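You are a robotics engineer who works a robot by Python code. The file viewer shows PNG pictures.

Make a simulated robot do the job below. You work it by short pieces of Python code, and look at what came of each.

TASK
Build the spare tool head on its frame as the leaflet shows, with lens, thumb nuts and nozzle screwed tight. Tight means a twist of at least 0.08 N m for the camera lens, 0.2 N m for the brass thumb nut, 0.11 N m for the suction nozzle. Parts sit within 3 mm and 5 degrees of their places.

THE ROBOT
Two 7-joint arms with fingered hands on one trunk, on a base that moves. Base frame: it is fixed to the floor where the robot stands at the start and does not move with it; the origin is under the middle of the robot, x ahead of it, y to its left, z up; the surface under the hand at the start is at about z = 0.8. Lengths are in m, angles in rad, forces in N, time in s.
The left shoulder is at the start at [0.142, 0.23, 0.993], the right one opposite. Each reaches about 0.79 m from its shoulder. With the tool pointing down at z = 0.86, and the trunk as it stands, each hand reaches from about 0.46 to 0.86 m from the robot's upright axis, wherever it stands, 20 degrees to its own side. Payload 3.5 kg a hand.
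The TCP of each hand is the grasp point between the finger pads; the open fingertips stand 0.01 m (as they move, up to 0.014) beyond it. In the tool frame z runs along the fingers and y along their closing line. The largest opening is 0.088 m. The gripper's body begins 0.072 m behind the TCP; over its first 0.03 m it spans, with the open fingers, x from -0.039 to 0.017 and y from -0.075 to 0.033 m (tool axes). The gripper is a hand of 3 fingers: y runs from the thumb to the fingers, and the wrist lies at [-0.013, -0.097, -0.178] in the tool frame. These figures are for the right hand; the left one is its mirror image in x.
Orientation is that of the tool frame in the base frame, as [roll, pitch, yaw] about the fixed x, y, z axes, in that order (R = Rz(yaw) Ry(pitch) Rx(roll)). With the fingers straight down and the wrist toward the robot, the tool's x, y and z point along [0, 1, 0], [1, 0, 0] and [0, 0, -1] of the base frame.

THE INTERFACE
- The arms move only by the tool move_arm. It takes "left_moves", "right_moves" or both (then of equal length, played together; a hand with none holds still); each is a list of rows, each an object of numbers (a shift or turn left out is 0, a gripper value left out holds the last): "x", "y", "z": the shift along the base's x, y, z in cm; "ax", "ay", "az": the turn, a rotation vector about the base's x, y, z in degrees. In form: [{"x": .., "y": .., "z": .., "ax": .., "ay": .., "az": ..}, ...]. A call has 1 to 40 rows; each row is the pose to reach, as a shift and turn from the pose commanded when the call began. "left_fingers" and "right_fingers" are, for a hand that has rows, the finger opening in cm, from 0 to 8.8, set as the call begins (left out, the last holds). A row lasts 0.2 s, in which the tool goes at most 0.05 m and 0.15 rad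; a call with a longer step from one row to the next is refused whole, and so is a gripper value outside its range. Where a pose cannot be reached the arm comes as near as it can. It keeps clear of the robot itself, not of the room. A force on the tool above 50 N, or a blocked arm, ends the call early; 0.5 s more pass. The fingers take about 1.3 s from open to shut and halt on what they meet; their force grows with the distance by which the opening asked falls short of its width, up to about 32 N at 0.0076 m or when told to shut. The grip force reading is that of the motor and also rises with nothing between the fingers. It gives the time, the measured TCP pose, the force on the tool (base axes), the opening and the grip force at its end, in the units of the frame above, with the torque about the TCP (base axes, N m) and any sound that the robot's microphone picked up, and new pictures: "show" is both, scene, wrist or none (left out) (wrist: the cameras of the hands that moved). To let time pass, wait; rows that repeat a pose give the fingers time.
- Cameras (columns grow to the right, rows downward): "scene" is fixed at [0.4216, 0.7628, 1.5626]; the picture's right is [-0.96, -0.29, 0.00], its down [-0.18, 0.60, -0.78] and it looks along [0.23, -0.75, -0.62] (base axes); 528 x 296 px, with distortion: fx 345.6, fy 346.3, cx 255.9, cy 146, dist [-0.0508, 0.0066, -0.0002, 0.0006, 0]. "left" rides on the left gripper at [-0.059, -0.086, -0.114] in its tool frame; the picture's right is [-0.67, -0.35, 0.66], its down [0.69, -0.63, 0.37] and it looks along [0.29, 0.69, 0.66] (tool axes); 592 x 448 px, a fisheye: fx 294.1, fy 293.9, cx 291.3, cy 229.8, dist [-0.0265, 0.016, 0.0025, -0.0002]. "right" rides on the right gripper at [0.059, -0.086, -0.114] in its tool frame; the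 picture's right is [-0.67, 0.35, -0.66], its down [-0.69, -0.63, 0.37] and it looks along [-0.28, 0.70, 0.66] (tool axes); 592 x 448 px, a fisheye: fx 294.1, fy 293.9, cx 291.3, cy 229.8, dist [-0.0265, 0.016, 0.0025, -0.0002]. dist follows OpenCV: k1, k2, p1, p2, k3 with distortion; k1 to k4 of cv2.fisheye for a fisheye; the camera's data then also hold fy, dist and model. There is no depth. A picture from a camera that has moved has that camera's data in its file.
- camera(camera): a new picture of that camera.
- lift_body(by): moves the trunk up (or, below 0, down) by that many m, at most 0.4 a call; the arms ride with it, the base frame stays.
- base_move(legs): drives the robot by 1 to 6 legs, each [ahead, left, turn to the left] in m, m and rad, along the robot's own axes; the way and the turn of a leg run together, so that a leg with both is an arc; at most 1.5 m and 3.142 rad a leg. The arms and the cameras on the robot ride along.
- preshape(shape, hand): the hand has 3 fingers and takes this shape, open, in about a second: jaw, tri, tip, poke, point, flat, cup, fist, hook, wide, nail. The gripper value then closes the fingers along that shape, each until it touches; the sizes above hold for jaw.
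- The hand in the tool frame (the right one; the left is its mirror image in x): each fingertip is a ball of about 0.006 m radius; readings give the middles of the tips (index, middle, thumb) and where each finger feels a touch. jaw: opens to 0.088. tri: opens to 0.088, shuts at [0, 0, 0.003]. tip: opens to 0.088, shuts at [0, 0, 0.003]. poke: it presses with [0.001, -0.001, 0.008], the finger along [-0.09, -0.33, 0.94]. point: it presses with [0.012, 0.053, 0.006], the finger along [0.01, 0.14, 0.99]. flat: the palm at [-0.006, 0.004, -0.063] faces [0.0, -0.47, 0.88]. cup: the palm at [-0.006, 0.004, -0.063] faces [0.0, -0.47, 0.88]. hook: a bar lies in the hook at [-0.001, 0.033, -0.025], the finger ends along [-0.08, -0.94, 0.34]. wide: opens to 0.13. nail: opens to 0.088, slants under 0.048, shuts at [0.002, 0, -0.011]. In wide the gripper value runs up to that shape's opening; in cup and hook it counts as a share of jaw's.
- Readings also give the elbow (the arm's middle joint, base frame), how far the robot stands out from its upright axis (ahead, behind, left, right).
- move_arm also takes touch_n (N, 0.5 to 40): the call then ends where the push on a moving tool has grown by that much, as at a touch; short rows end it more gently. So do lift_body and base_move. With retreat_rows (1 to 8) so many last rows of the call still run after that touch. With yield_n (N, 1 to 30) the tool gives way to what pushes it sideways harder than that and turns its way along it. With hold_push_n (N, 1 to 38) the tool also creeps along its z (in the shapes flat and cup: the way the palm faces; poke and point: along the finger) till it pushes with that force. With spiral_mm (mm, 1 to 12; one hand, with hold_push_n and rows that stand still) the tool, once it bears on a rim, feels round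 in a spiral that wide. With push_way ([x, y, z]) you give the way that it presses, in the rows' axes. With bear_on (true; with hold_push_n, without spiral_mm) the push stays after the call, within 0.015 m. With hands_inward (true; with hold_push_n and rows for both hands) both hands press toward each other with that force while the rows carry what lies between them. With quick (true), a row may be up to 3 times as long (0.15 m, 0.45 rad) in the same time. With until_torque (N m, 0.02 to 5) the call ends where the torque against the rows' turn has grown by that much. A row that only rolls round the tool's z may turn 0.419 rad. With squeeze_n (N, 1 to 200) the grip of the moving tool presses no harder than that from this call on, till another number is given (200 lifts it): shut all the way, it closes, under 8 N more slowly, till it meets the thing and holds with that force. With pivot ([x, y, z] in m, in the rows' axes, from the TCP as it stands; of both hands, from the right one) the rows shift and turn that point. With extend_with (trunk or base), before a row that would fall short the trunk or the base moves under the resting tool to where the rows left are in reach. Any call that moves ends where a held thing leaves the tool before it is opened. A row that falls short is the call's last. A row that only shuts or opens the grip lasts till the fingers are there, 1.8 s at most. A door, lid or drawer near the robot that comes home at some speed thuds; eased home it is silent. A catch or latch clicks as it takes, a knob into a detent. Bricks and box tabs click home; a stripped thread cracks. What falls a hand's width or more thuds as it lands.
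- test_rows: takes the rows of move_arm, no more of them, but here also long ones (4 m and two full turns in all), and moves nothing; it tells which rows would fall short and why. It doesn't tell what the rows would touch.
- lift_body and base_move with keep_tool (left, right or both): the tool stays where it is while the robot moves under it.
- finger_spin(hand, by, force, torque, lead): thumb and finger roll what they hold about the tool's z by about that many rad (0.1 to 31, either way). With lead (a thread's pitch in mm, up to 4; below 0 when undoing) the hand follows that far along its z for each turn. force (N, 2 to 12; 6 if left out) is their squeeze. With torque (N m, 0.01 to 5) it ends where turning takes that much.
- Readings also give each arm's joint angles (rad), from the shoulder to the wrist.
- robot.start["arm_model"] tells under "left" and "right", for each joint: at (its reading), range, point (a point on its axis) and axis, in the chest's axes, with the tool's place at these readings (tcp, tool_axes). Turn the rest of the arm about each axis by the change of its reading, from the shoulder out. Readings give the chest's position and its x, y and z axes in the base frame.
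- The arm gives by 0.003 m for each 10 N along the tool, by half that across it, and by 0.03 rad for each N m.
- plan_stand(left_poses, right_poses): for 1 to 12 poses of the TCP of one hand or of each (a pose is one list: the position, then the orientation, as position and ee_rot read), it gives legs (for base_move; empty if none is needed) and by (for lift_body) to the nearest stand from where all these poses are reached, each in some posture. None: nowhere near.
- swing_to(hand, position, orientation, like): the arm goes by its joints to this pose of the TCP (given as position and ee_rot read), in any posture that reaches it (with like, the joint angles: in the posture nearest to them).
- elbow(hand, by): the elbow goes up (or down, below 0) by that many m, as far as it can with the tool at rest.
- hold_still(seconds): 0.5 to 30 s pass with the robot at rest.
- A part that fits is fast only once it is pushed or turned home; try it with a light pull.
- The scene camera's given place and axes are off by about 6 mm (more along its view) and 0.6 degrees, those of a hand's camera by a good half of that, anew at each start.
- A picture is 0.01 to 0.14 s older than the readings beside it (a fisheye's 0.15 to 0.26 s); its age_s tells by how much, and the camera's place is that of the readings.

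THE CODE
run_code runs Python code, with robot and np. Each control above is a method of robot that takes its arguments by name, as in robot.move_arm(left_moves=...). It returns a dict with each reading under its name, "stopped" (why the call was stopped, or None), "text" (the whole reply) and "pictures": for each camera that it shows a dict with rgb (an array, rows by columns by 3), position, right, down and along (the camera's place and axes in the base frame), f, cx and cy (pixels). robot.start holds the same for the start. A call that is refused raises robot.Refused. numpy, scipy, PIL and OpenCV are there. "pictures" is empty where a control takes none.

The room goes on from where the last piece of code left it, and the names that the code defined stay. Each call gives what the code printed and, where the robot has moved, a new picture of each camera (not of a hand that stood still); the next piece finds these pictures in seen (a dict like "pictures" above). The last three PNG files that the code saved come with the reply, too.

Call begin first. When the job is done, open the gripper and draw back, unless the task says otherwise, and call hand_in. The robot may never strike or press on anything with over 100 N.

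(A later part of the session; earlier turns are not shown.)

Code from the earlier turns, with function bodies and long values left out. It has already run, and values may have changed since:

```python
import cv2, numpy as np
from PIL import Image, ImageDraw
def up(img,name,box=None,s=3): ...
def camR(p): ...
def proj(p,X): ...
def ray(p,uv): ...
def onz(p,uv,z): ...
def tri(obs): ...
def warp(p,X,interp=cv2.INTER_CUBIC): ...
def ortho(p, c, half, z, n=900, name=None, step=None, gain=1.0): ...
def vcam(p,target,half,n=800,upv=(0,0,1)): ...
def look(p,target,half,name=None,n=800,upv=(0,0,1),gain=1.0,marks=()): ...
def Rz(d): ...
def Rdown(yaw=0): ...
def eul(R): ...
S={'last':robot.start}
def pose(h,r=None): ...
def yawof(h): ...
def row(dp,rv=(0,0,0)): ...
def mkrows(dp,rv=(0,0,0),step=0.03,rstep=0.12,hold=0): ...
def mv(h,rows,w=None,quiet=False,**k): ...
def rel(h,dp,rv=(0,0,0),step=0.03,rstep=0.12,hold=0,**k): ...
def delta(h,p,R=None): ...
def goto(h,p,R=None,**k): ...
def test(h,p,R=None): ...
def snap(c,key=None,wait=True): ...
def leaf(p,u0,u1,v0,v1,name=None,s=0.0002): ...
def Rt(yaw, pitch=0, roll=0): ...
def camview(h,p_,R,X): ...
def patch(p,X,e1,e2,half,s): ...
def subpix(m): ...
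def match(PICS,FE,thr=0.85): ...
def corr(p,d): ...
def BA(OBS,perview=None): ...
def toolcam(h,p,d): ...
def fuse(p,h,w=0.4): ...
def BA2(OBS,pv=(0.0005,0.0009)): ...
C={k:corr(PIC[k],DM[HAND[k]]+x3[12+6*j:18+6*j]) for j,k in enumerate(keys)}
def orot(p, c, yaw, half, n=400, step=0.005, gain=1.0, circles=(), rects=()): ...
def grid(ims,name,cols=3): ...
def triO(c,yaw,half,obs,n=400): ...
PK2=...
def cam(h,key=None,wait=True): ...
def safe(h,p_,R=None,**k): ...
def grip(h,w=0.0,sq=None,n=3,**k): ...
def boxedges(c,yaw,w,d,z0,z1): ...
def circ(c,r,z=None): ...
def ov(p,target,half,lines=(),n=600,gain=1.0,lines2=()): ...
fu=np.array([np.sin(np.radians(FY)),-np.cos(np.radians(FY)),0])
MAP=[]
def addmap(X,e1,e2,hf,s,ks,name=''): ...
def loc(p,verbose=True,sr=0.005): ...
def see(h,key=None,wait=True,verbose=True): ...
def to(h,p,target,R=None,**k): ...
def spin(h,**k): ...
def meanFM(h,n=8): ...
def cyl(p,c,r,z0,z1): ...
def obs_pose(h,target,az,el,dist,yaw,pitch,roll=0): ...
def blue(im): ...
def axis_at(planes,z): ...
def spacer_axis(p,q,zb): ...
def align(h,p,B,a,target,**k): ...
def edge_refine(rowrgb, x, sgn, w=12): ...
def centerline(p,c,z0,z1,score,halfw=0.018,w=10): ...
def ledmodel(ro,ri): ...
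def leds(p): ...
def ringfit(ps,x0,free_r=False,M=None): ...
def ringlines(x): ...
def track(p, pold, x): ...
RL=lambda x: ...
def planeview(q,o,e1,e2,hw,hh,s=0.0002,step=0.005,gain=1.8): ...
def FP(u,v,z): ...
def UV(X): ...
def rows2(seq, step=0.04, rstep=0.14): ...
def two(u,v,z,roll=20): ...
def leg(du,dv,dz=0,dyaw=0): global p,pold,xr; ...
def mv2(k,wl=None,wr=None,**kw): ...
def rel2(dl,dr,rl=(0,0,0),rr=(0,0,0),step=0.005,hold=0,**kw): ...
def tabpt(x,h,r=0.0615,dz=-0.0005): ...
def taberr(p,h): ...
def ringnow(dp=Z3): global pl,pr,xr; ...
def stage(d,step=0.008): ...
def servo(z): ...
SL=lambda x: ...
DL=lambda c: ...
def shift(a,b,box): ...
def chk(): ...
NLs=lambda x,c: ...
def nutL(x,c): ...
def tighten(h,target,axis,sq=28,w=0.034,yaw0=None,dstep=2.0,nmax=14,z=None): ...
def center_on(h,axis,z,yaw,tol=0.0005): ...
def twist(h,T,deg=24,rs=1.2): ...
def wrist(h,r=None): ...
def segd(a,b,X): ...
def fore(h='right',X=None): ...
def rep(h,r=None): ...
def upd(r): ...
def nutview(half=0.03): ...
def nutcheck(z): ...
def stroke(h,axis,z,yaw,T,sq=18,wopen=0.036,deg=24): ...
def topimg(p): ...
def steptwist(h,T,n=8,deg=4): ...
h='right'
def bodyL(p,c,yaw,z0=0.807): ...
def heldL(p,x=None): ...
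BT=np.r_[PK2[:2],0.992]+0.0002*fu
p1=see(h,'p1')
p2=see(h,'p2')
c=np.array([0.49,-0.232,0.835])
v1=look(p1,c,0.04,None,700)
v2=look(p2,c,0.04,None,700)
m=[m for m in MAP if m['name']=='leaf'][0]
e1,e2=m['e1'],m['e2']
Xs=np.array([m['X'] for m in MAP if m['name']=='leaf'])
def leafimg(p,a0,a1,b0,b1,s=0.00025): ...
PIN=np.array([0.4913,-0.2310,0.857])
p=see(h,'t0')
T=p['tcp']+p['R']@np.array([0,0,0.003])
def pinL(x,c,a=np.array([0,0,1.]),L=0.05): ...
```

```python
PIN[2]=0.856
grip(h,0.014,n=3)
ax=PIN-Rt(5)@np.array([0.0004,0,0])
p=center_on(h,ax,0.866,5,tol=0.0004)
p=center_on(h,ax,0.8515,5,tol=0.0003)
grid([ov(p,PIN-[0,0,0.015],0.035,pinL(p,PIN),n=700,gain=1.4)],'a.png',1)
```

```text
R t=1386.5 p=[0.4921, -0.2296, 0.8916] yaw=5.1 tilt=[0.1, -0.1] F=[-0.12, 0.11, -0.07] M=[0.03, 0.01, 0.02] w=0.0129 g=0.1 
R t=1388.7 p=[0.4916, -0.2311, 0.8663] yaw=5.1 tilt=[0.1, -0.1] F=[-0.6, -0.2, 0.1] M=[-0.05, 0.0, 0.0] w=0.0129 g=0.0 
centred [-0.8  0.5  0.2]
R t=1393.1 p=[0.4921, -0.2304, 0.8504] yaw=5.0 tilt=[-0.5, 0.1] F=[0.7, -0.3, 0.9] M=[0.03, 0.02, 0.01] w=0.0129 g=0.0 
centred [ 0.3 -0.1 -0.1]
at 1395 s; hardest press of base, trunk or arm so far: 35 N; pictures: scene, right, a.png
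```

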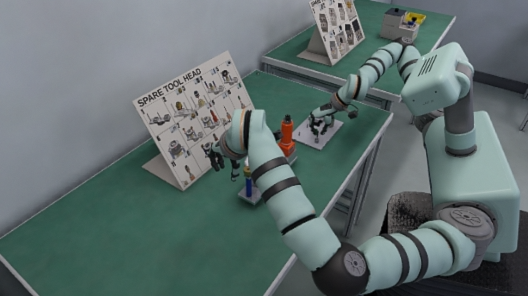

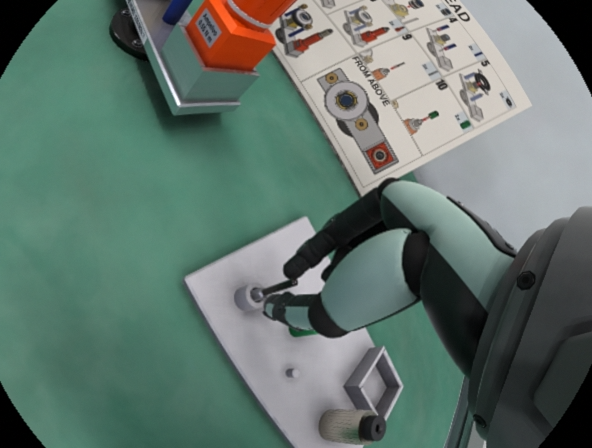

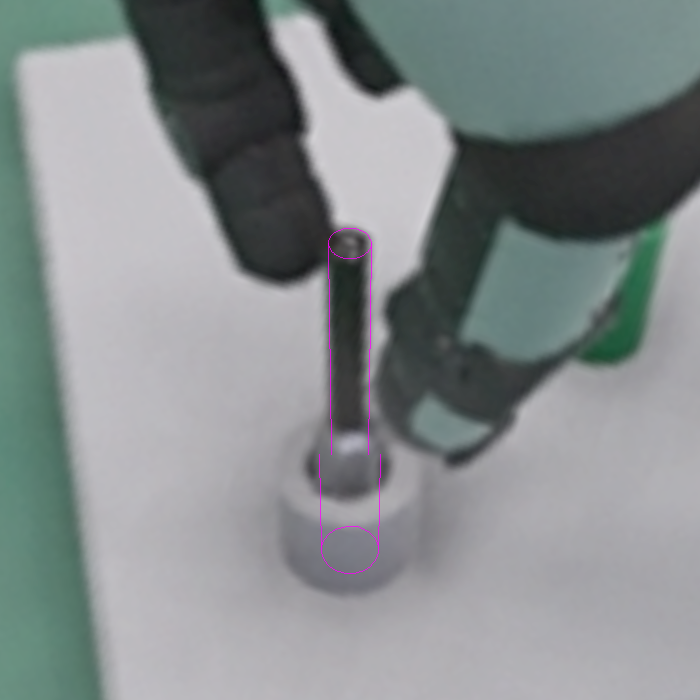

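```python
rel(h,[0.0002,0.0002,0],quiet=True)
grip(h,0.006,sq=5,n=3); print(S['last'][h+'_fingertips'])
grip(h,0.0,sq=5,n=8); print(meanFM(h,2),S['last'][h+'_fingertips'],S['last'][h+'_gripper_width'],S['last'][h+'_grasp_force'])
pg=see(h,'pg')
rel(h,[0,0,0.005],step=0.001)
print(meanFM(h,2),S['last'][h+'_fingertips'])
p=see(h,'pg2')
offP=pg['R'].T@(PIN-pg['tcp']); print(offP)
grid([ov(x,PIN-[0,0,0.015],0.035,pinL(x,x['tcp']+x['R']@offP),n=700,gain=1.4) for x in (pg,p)],'a.png',2)
```

```text
R t=1397.2 p=[0.4913, -0.2317, 0.853] yaw=4.9 tilt=[-0.4, 0.1] F=[0.03, -0.13, -0.02] M=[0.0, -0.02, 0.01] w=0.0087 g=5.0 [[0.001, 0.0033, 0.0025], None, [0.0, -0.0021, 0.001]]
[[0.0006, 0.0075, 0.0018], [-0.0068, -0.0027, -0.0456], [-0.0008, -0.0066, 0.0004]]
R t=1399.0 p=[0.4912, -0.2317, 0.853] yaw=4.9 tilt=[-0.4, 0.1] F=[-0.01, 0.09, 0.17] M=[0.02, 0.01, -0.03] w=0.0087 g=5.7 [[0.0008, 0.0021, 0.0023], None, [0.0017, -0.0021, 0.0011]]
(array([ 0.06,  0.08, -0.02]), array([-0.02 ,  0.025, -0.005])) [[0.0006, 0.0075, 0.0018], [-0.0078, -0.0021, -0.0467], [0.0007, -0.007, 0.0017]] 0.0087 4.8
loc n=16 rms=0.03 shift=[-0.4 -0.7 -0.6] sd=0.33 tcp=[ 0.491  -0.2313  0.8516]
R t=1401.8 p=[0.4918, -0.2311, 0.8569] yaw=4.9 tilt=[-0.4, 0.1] F=[-0.2, -0.3, -0.3] M=[0.01, 0.01, 0.04] w=0.0087 g=5.2 [[0.0013, 0.0027, 0.0007], None, [0.0008, -0.0011, 0.0014]]
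(array([ 0.29, -0.13, -0.06]), array([-0.015, -0.01 ,  0.025])) [[0.0006, 0.0075, 0.0018], [-0.0078, -0.0021, -0.0467], [0.0007, -0.007, 0.0017]]
loc n=16 rms=0.04 shift=[-0.7 -0.3 -0.2] sd=0.30 tcp=[ 0.4909 -0.2319  0.857 ]
[ 0.00025001  0.00027922 -0.00442772]
at 1403 s; hardest press of base, trunk or arm so far: 35 N; pictures: scene, right, a.png
```

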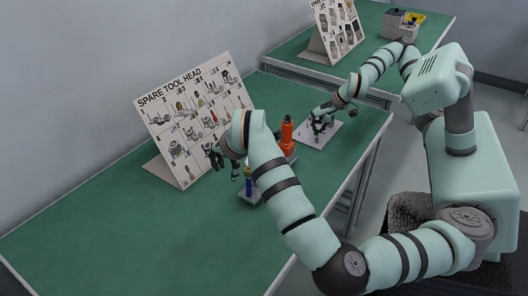

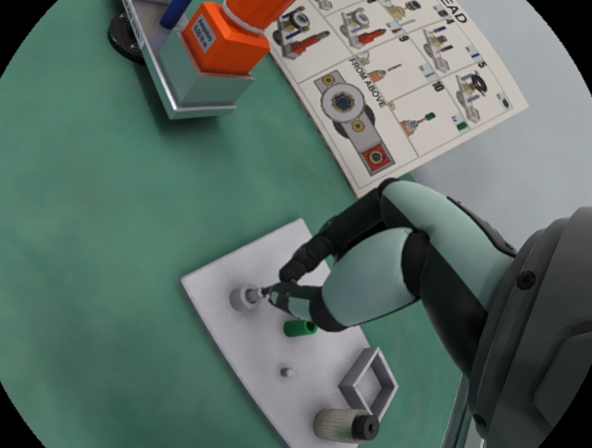

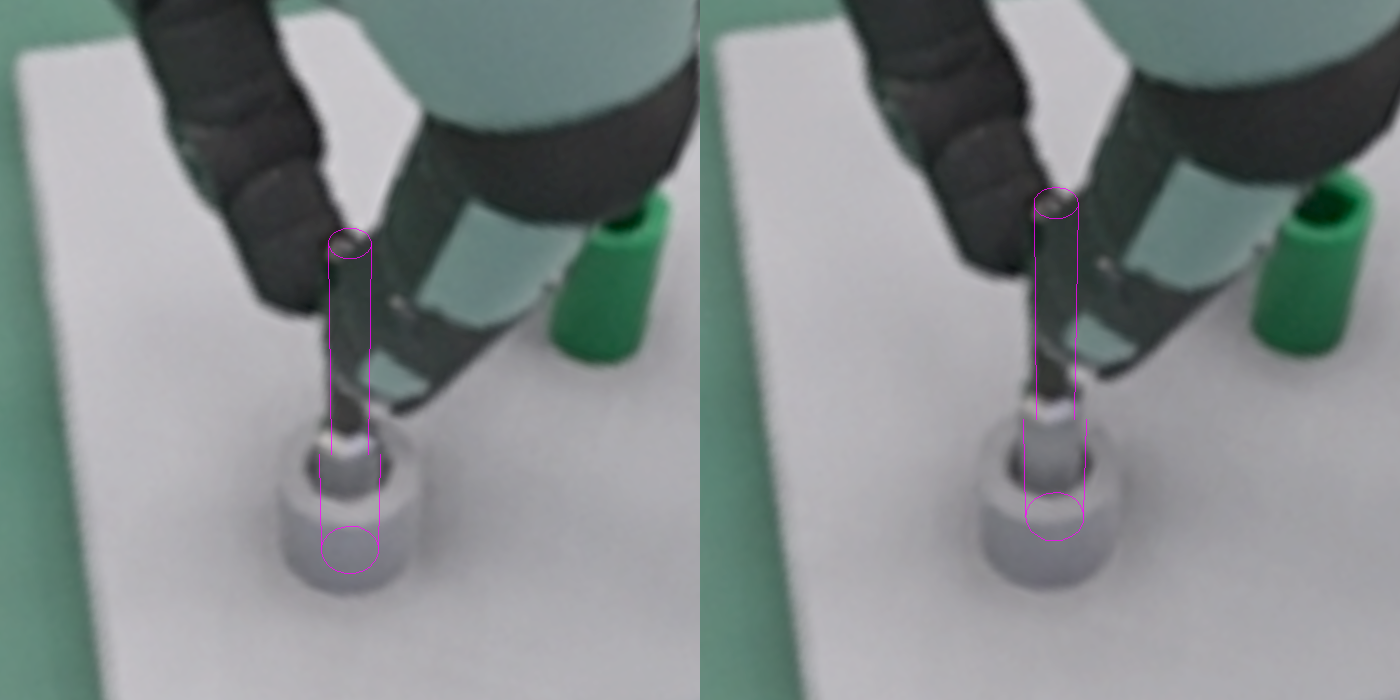

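```python
rel(h,[0,0,0.013],step=0.002)
a=see(h); upd(robot.hold_still(seconds=5)); p=see(h); print(shift(a,p,(255,280,295,305)),S['last'][h+'_fingertips'])
grid([ov(x,PIN-[0,0,0.005],0.035,pinL(x,x['tcp']+x['R']@offP),n=700,gain=1.4) for x in (a,p)],'a.png',2)
T=BT+[0,0,0.02]
for az,el,dist,yaw,pit in [(-95,8,0.18,-70,-33),(-90,8,0.17,-70,-33),(-90,10,0.17,-80,-30),(-85,10,0.17,-75,-30),(-100,10,0.17,-85,-30)]:
    P_,R_=obs_pose('left',T,az,el,dist,yaw,pit)
    print(az,el,dist,yaw,pit,np.round(P_,3),camview('left',P_,R_,T),camview('left',P_,R_,Xs.mean(0))[1],test('left',P_,R_).split('\n')[0][:80])
```

```text
R t=1405.0 p=[0.4913, -0.2316, 0.8701] yaw=4.9 tilt=[-0.4, 0.1] F=[0.5, 0.2, 1.1] M=[0.01, 0.0, -0.02] w=0.0087 g=5.4 [[0.0003, 0.0033, 0.0019], None, [0.002, -0.0024, 0.002]]
loc n=16 rms=0.04 shift=[ 0.2 -0.1  0.5] sd=0.30 tcp=[ 0.4909 -0.2317  0.8703]
loc n=16 rms=0.04 shift=[ 0.2 -0.1  0.5] sd=0.30 tcp=[ 0.4909 -0.2317  0.8702]
[-0.01 -0.02  1.  ] [[0.0006, 0.0075, 0.0018], [-0.0078, -0.0021, -0.0467], [0.0007, -0.007, 0.0017]]
-95 8 0.18 -70 -33 [ 0.692 -0.017  0.988] (array([0.591, 0.089, 1.037]), array([432.,  73.])) [264. 324.] every row is in reach
-90 8 0.17 -70 -33 [ 0.676 -0.026  0.987] (array([0.575, 0.08 , 1.036]), array([413.,  90.])) [252. 334.] every row is in reach
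-90 10 0.17 -80 -30 [ 0.656 -0.04   0.986] (array([0.575, 0.079, 1.042]), array([373., 121.])) [221. 368.] every row is in reach
-85 10 0.17 -75 -30 [ 0.652 -0.033  0.986] (array([0.561, 0.078, 1.042]), array([373., 121.])) [228. 352.] every row is in reach
-100 10 0.17 -85 -30 [ 0.674 -0.049  0.986] (array([0.604, 0.077, 1.042]), array([391., 104.])) [222. 382.] every row is in reach
at 1411 s; hardest press of base, trunk or arm so far: 35 N; pictures: scene, right, a.png
```

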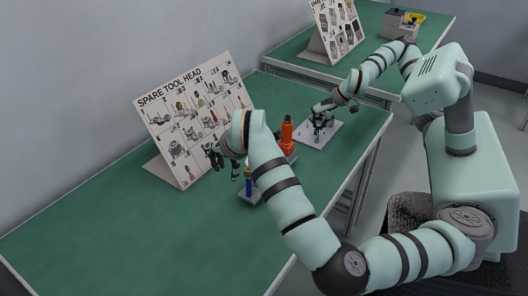

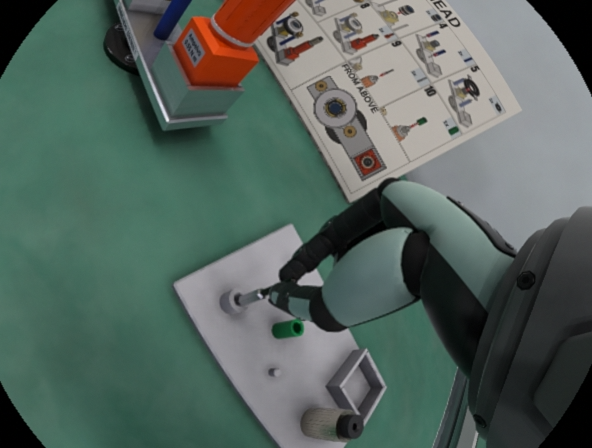

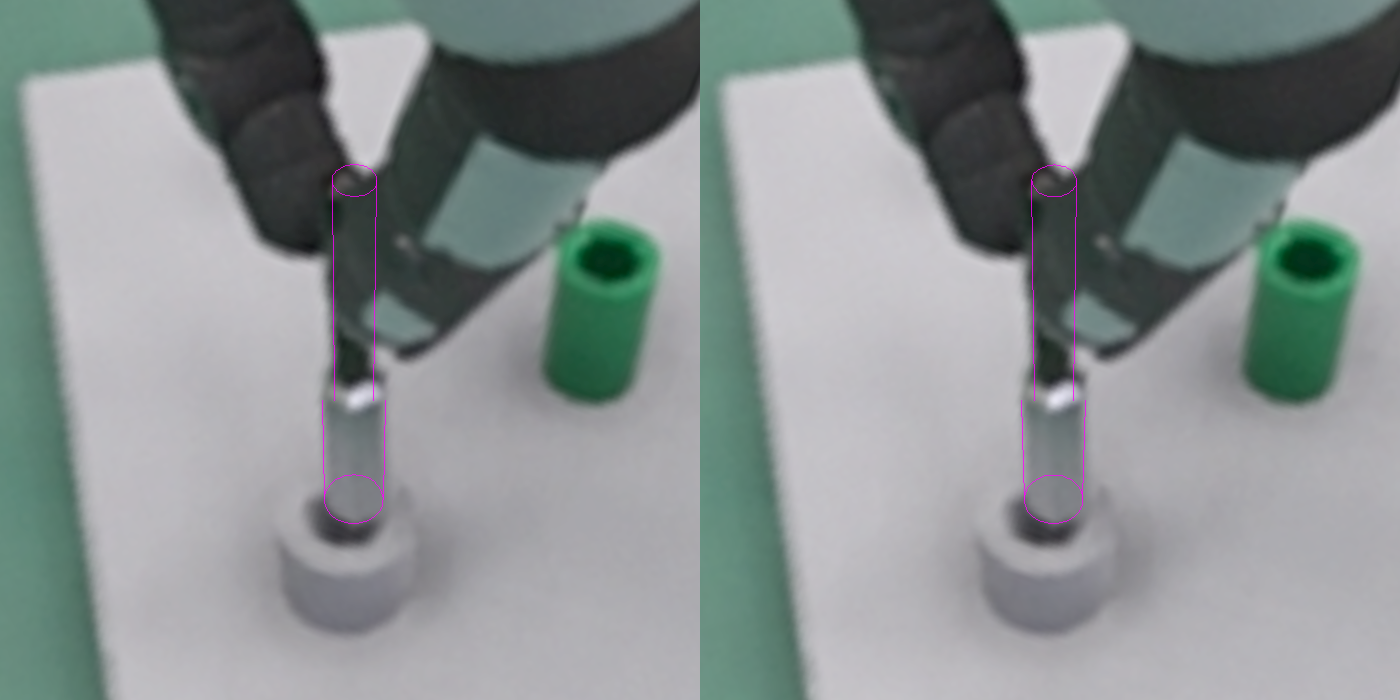

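```python
grip('left',0.02,n=2)
P_,R_=obs_pose('left',T,-90,8,0.175,-70,-33)
safe('left',[0.69,0.1,1.02],R_,step=0.02,rstep=0.08)
safe('left',P_,R_,step=0.015)
rel(h,[0,0,0.19],step=0.015)
safe(h,[BT[0],BT[1],1.06],Rt(5),step=0.015)
p=see(h,'pi1'); q=see('left','pl1')
Pt=p['tcp']+p['R']@offP; print(Pt)
def topL(x): return cyl(x,BT,0.007,0.978,0.992)+[circ(BT,0.0035),circ(BT,0.013,0.978)]
c=BT+[0,0,0.03]
grid([ov(x,c,0.05,pinL(x,Pt),n=700,gain=1.4,lines2=topL(x)) for x in (p,q)],'a.png',2)
```

```text
L t=1412.5 p=[0.6591, 0.1993, 1.0013] yaw=-30.1 tilt=[0.2, 0.0] F=[0.07, 0.13, -0.06] M=[0.01, -0.03, 0.03] w=0.0186 g=0.1 
L t=1415.5 p=[0.6903, 0.0997, 1.0199] yaw=-70.1 tilt=[-30.8, -11.4] F=[-0.5, 0.4, 0.2] M=[0.02, 0.01, 0.0] w=0.0196 g=0.1 
L t=1418.5 p=[0.6751, -0.0183, 0.9883] yaw=-70.0 tilt=[-31.2, -11.3] F=[0.1, 0.0, 0.1] M=[0.01, 0.0, -0.01] w=0.0196 g=0.0 
R t=1421.4 p=[0.4921, -0.2311, 1.0602] yaw=4.9 tilt=[-0.4, 0.1] F=[-0.1, 0.7, 0.5] M=[-0.01, -0.03, 0.01] w=0.0091 g=5.0 [[0.0012, 0.0029, 0.0018], None, [0.0009, -0.0019, 0.001]]
R t=1424.4 p=[0.5762, -0.0895, 1.0593] yaw=5.0 tilt=[0.2, -0.0] F=[0.1, -0.2, 0.2] M=[-0.03, 0.0, 0.02] w=0.0092 g=5.0 [[0.0011, 0.0014, 0.0023], None, [0.0006, -0.0023, 0.0015]]
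loc n=12 rms=0.04 shift=[-0.3 -0.1  0.1] sd=0.34 tcp=[ 0.5752 -0.0892  1.0601]
loc n=13 rms=0.10 shift=[0.9 1.5 0.4] sd=0.36 tcp=[ 0.6756 -0.0179  0.9884]
[ 0.57543164 -0.08891163  1.06448203]
at 1425 s; hardest press of base, trunk or arm so far: 35 N; pictures: scene, right, left, a.png
```

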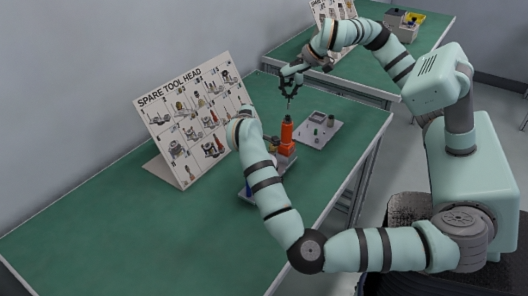

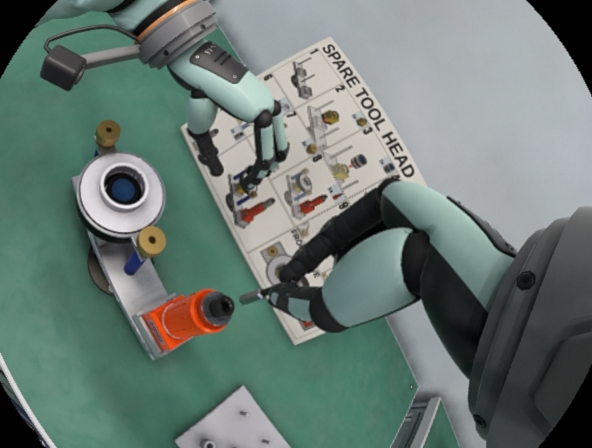

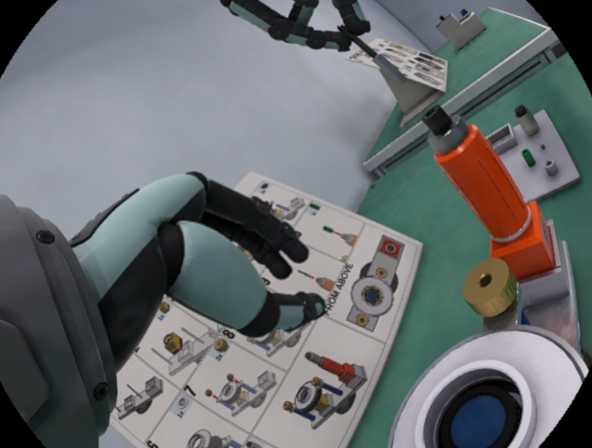

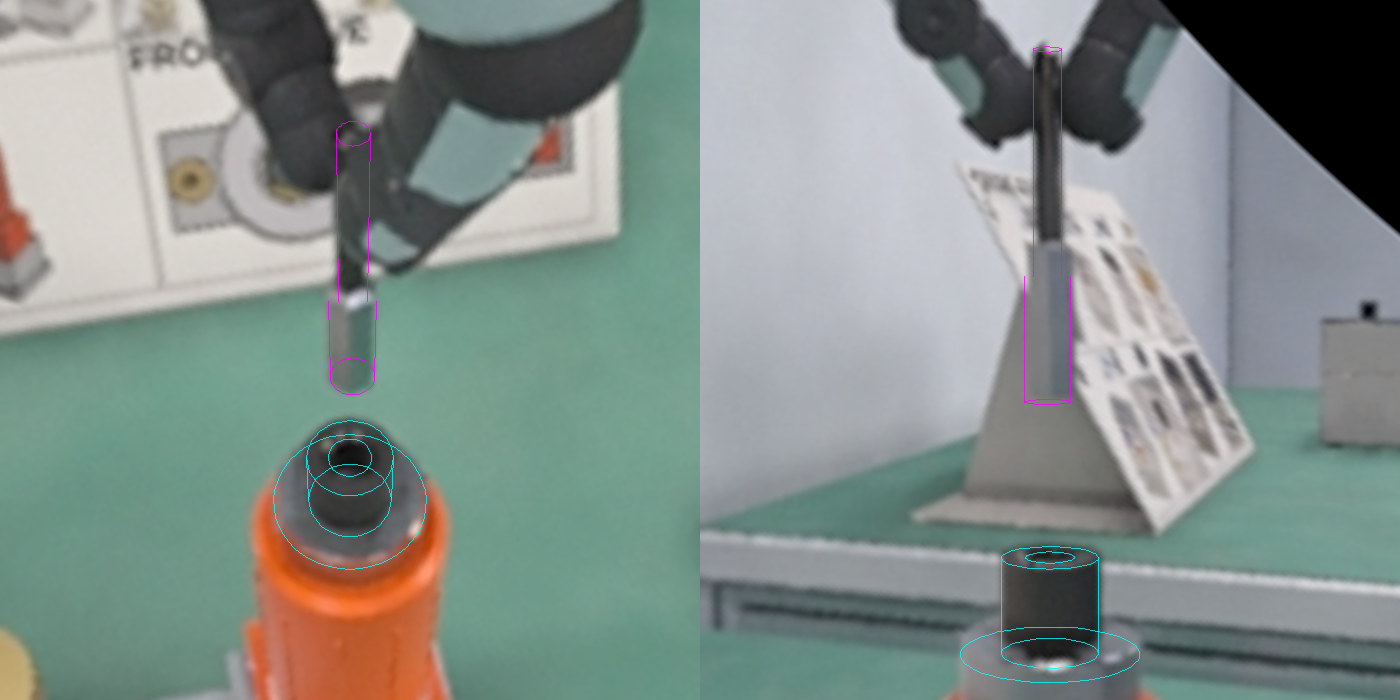

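```python
c=Pt-[0,0,0.038]
ims=[ov(p,c,0.016,n=500,gain=1.3),ov(q,c,0.016,n=500,gain=1.3),ov(C['pg2'],PIN-[0,0,0.027],0.012,n=500,gain=1.2)]
ims+=[orot(x,BT,-18,0.01,500,step=0,gain=2.6) for x in (p,C['ob2'])]+[orot(C['o2'],np.array([0.5108,-0.3755,0.968]),-18,0.01,500,step=0,gain=2.6)]
grid(ims,'a.png',3)
```

```text
at 1425 s; hardest press of base, trunk or arm so far: 35 N; pictures: a.png
```

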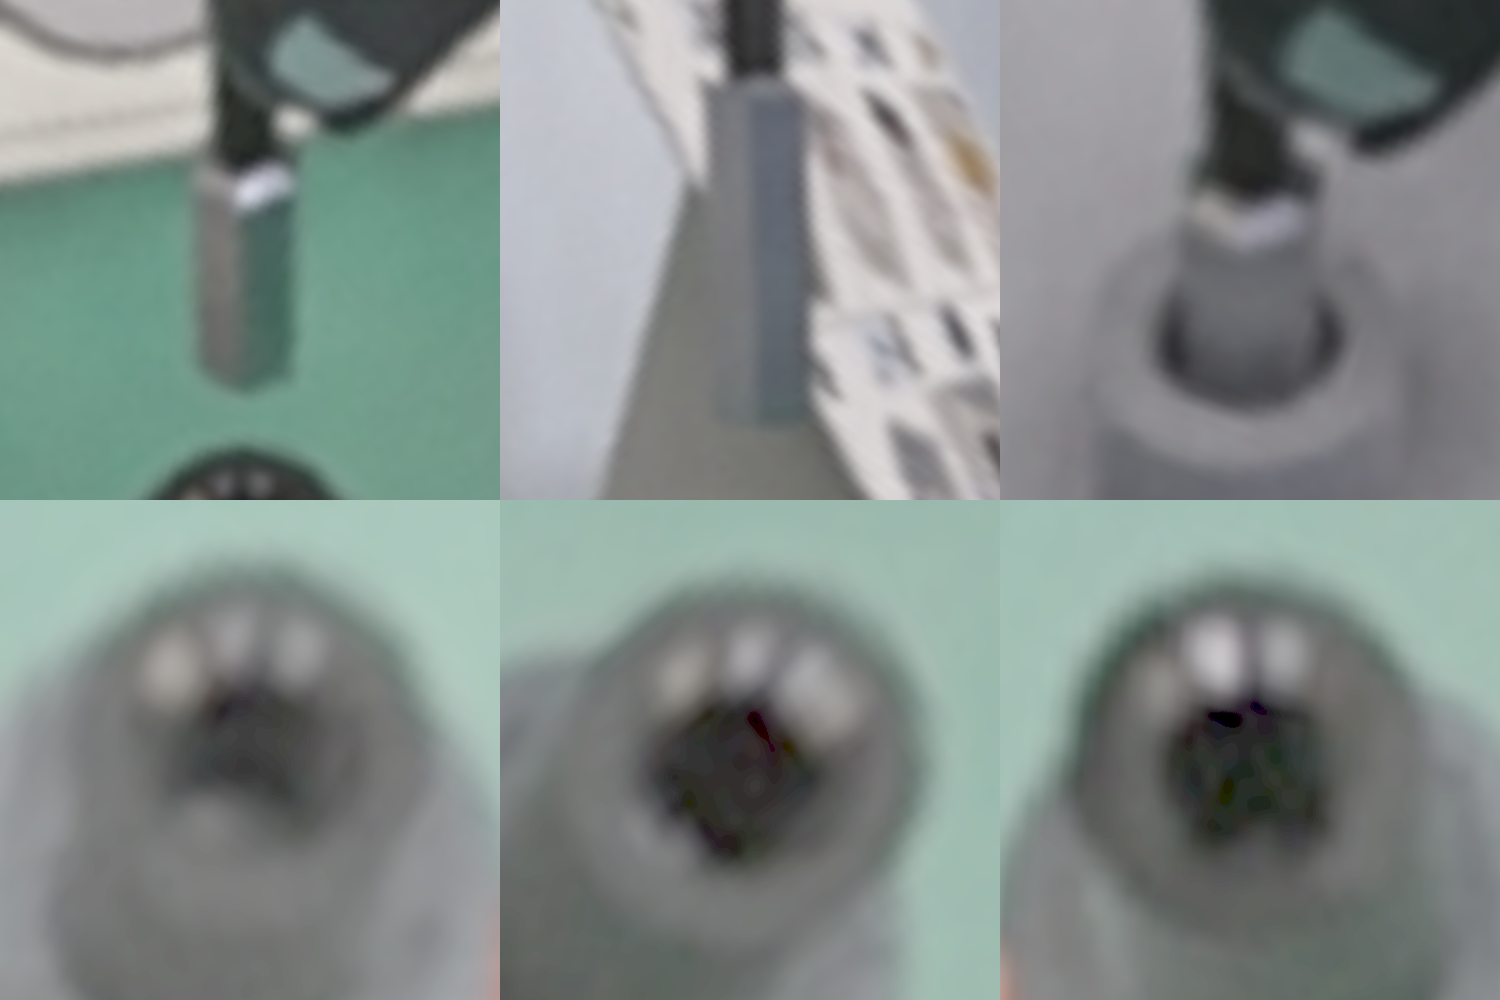

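```python
def pinview(half=0.02,zc=0.998):
    p=see('right',verbose=False); q=see('left',verbose=False)
    Pt=p['tcp']+p['R']@offP; print('pin bottom - BT',np.round((Pt-[0,0,0.05]-BT)*1000,1))
    c=np.r_[BT[:2],zc]
    grid([ov(x,c,half,pinL(x,Pt),n=600,gain=1.5,lines2=topL(x)[:2]+[circ(BT,0.007)]) for x in (p,q)]+[ov(x,c,half,n=600,gain=1.7) for x in (p,q)],'a.png',2)
    return p,q,Pt
tg=BT+[0,0,0.0525]-Rt(5)@offP
to(h,p,tg,Rt(5),step=0.004)
for _ in range(2):
    p=see(h,verbose=False); d=tg-p['tcp']
    if np.linalg.norm(d)>0.0005: rel(h,0.8*d,quiet=True)
p,q,Pt=pinview()
```

```text
R t=1426.7 p=[0.5723, -0.0886, 1.0406] yaw=5.0 tilt=[0.2, -0.0] F=[-0.4, -0.2, 0.6] M=[0.0, -0.01, 0.0] w=0.0088 g=5.3 [[0.002, 0.002, 0.0018], None, [0.001, -0.0016, 0.0022]]
pin bottom - BT [-0.4  0.3  2.3]
at 1429 s; hardest press of base, trunk or arm so far: 35 N; pictures: scene, right, a.png
```

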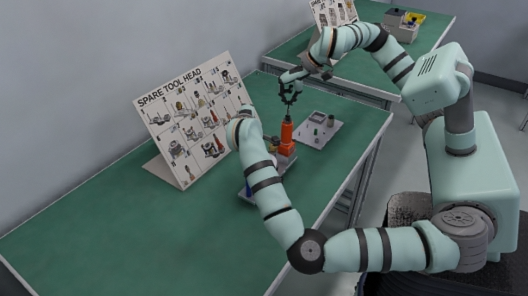

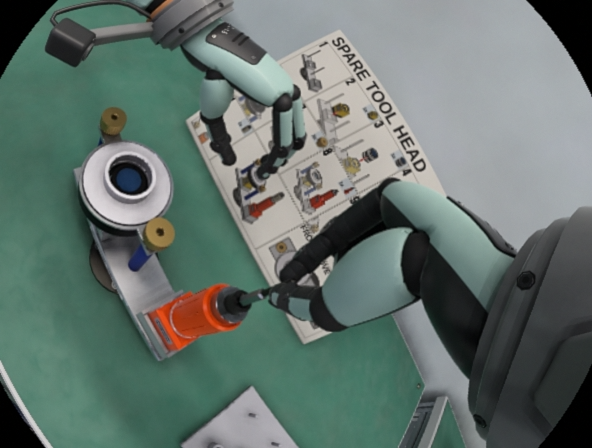

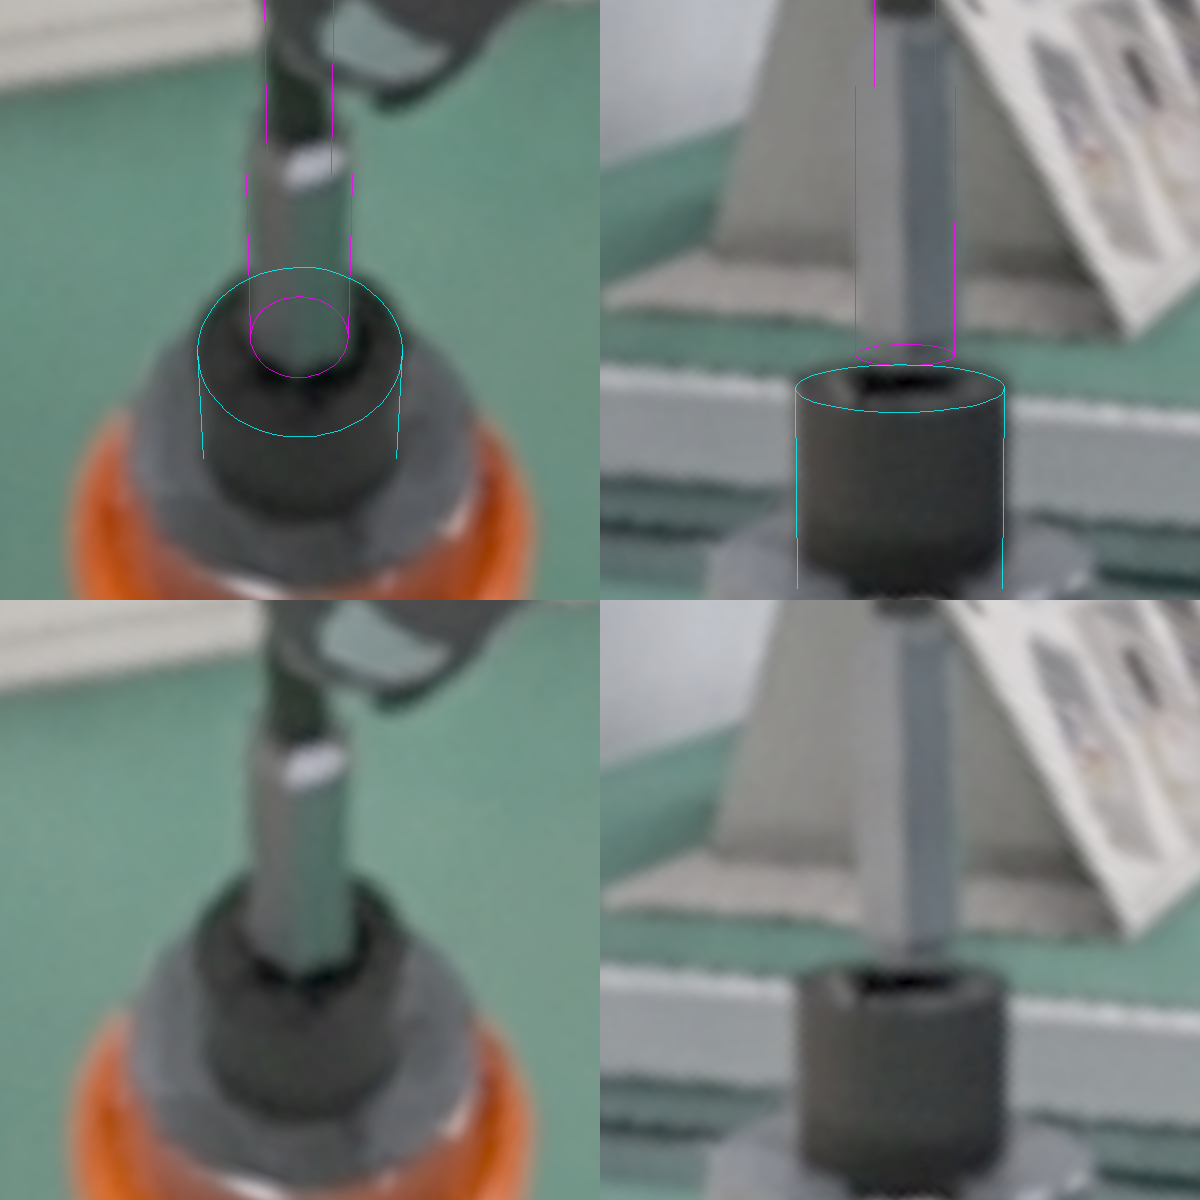

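```python
rel(h,[0.0003,-0.0002,0],quiet=True)
r=rel(h,[0,0,-0.008],step=0.0005,touch_n=2)
print(meanFM(h,3),S['last'][h+'_fingertips'])
p,q,Pt=pinview(0.03,1.01)
```

```text
R t=1433.3 p=[0.5755, -0.0865, 1.0326] yaw=5.0 tilt=[0.2, -0.0] F=[0.5, 0.0, -0.8] M=[0.02, -0.04, 0.01] w=0.0057 g=5.3 [[0.0011, 0.0031, 0.0031], None, [0.0019, -0.001, 0.002]]
(array([-0.08,  0.07, -0.04]), array([-0.01 , -0.003,  0.003])) [[0.0013, 0.0067, 0.0038], [-0.007, -0.0029, -0.0486], [-0.0001, -0.0053, 0.0024]]
pin bottom - BT [ 0.8  0.6 -5.4]
at 1436 s; hardest press of base, trunk or arm so far: 35 N; pictures: scene, right, a.png
```

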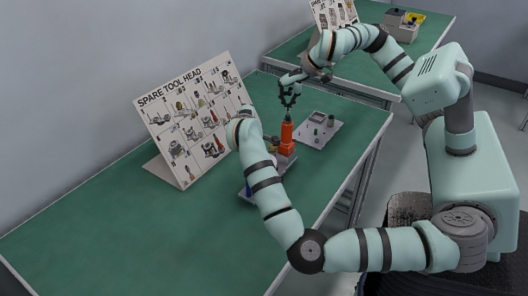

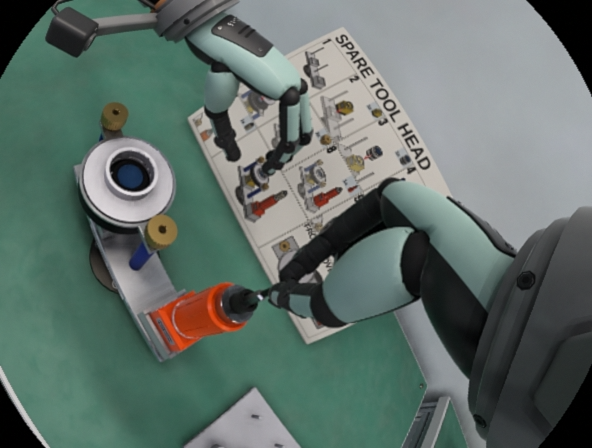

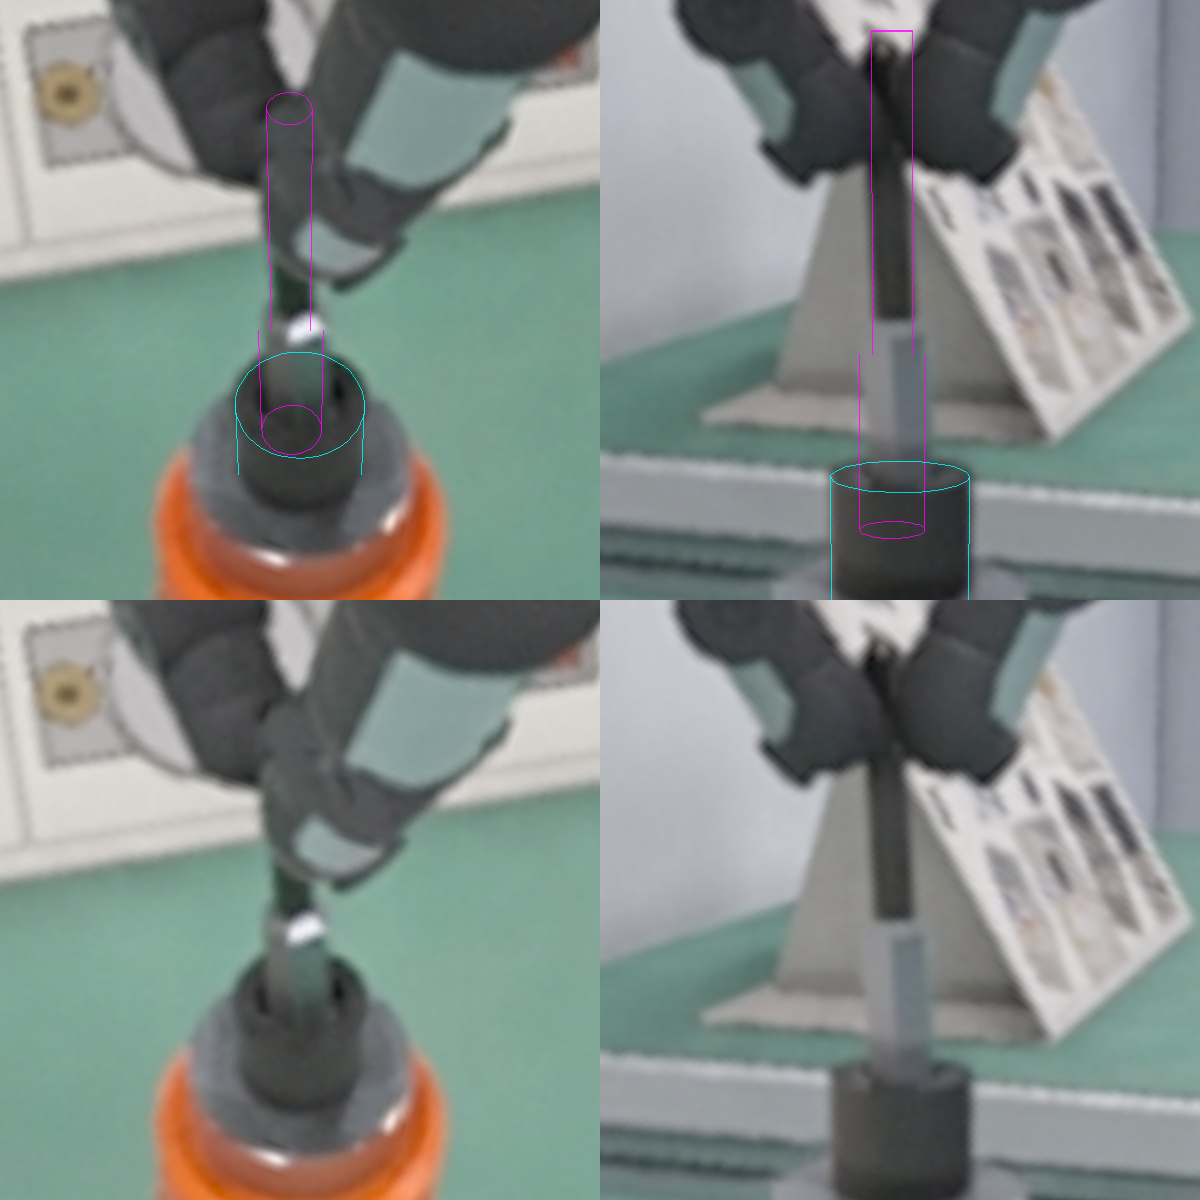

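```python
rel(h,[-0.0006,-0.0004,0],quiet=True)
r=rel(h,[0,0,-0.008],step=0.0005,touch_n=2)
print(meanFM(h,3),S['last'][h+'_fingertips'])
p,q,Pt=pinview(0.03,1.005)
```

```text
*** SOUND 1439.6 heard: snap
R t=1439.6 p=[0.5755, -0.0894, 1.0254] yaw=5.0 tilt=[0.2, -0.0] F=[-0.3, 0.2, 2.9] M=[0.02, 0.01, -0.02] w=0.0044 g=4.9 [[0.0013, 0.0031, 0.0032], None, [0.0007, -0.0026, 0.0018]] heard: snap stopped in row 15 (right hand): TOUCH
(array([-0.53,  0.09,  1.84]), array([-0.023,  0.003, -0.003])) [[0.0011, 0.0059, 0.0028], [-0.007, -0.0029, -0.0486], [-0.0001, -0.0053, 0.0024]]
pin bottom - BT [  0.   -0.7 -11.8]
at 1442 s; hardest press of base, trunk or arm so far: 35 N; pictures: scene, right, a.png
```

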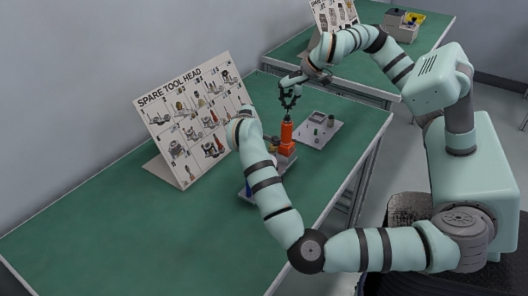

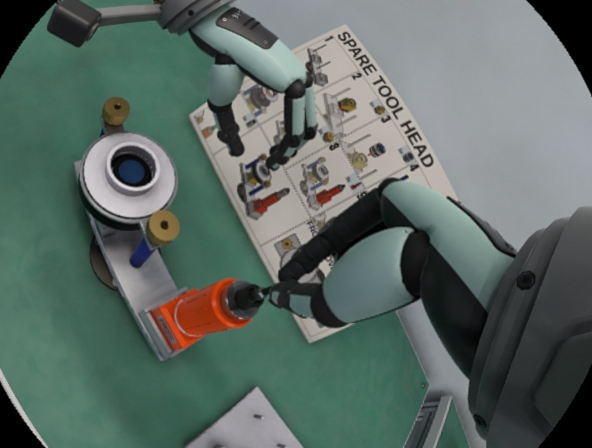

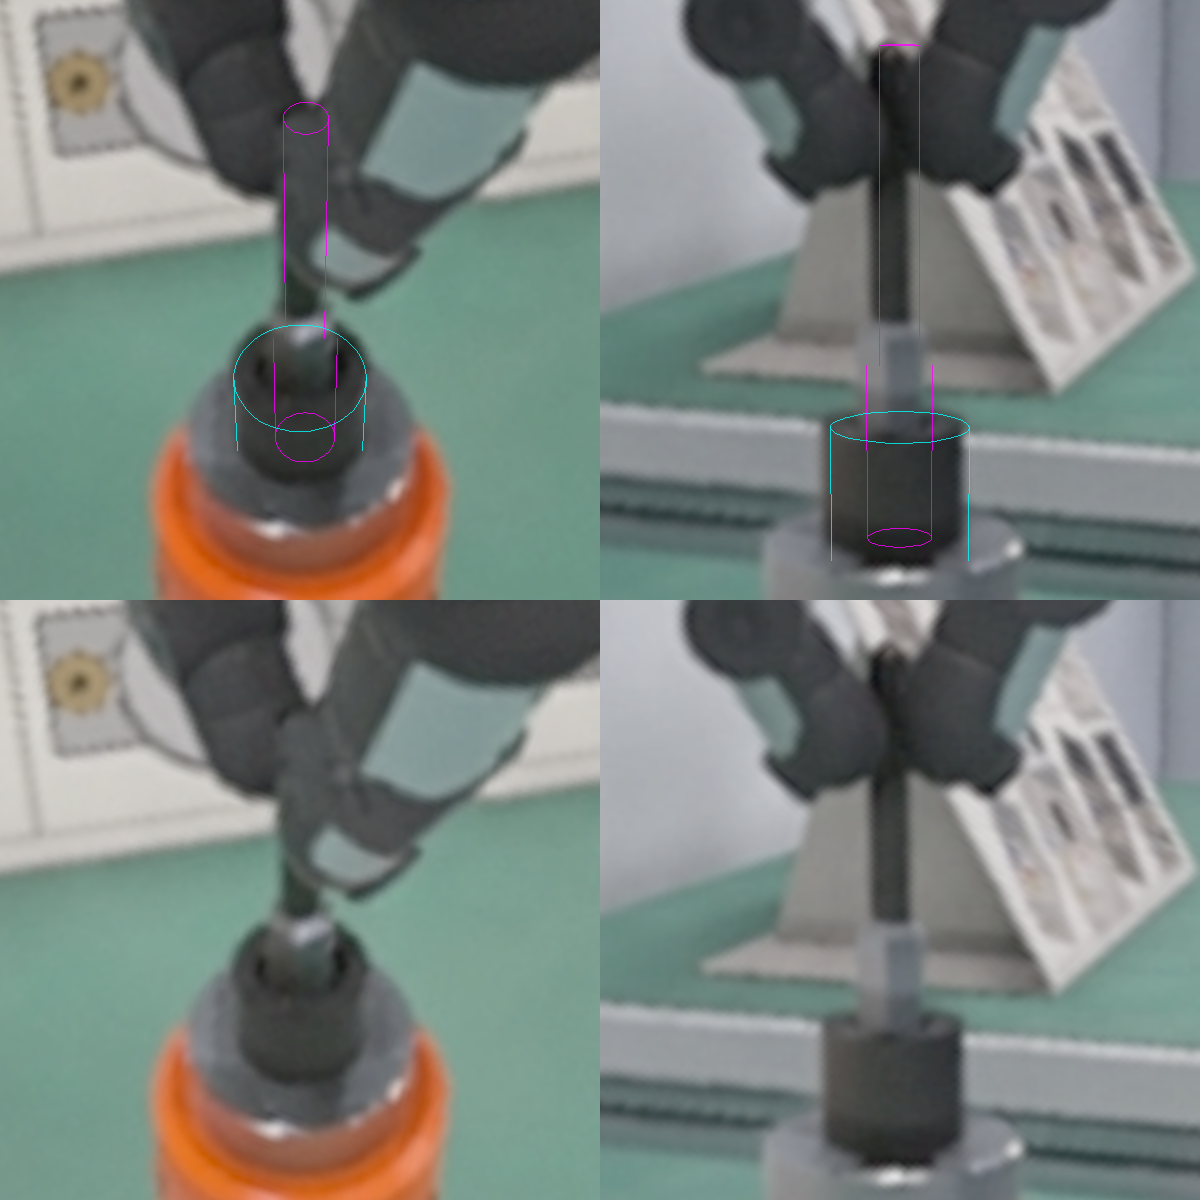

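```python
r=rel(h,[0,0,-0.003],step=0.0003,touch_n=2.5)
print(meanFM(h,3),S['last'][h+'_fingertips'])
p,q,Pt=pinview(0.03,1.005); qa=q
grip(h,0.016,n=4)
rel(h,[0,0,0.03],step=0.005,touch_n=3)
p=see(h,'pi2'); q=see('left','pl2')
PT=BT+[0,0,0.038]
c=BT+[0,0,0.012]
grid([ov(x,c,0.035,pinL(x,PT)[:2]+[circ(PT,0.002)],n=600,gain=1.5,lines2=topL(x)[:2]+[circ(BT,0.007)]) for x in (p,q,qa)],'a.png',3)
```

```text
R t=1444.9 p=[0.575, -0.0877, 1.0254] yaw=5.0 tilt=[0.2, -0.1] F=[-1.1, -0.1, 2.7] M=[-0.02, -0.01, 0.04] w=0.0039 g=5.4 [[0.0012, 0.0028, 0.0029], None, [0.0015, -0.0012, 0.0025]] stopped in row 10 (right hand): TOUCH
(array([-0.94, -0.46,  2.2 ]), array([-0.003, -0.003, -0.007])) [[0.0006, 0.0071, 0.0031], [-0.007, -0.0029, -0.0486], [0.0009, -0.0062, 0.0019]]
pin bottom - BT [ -0.8  -0.4 -12.5]
R t=1449.3 p=[0.5749, -0.0872, 1.0249] yaw=5.0 tilt=[0.2, -0.0] F=[-0.29, -0.13, 0.59] M=[0.02, -0.01, -0.02] w=0.0169 g=0.0 
R t=1450.9 p=[0.575, -0.089, 1.055] yaw=5.0 tilt=[0.2, -0.0] F=[0.1, 0.3, 0.4] M=[0.01, 0.04, 0.02] w=0.0170 g=0.1 
loc n=12 rms=0.04 shift=[ 0.1 -0.4 -0.3] sd=0.35 tcp=[ 0.575  -0.0891  1.0542]
loc n=13 rms=0.09 shift=[0.9 1.5 0.4] sd=0.34 tcp=[ 0.6756 -0.0179  0.9884]
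at 1452 s; hardest press of base, trunk or arm so far: 35 N; pictures: scene, right, a.png
```

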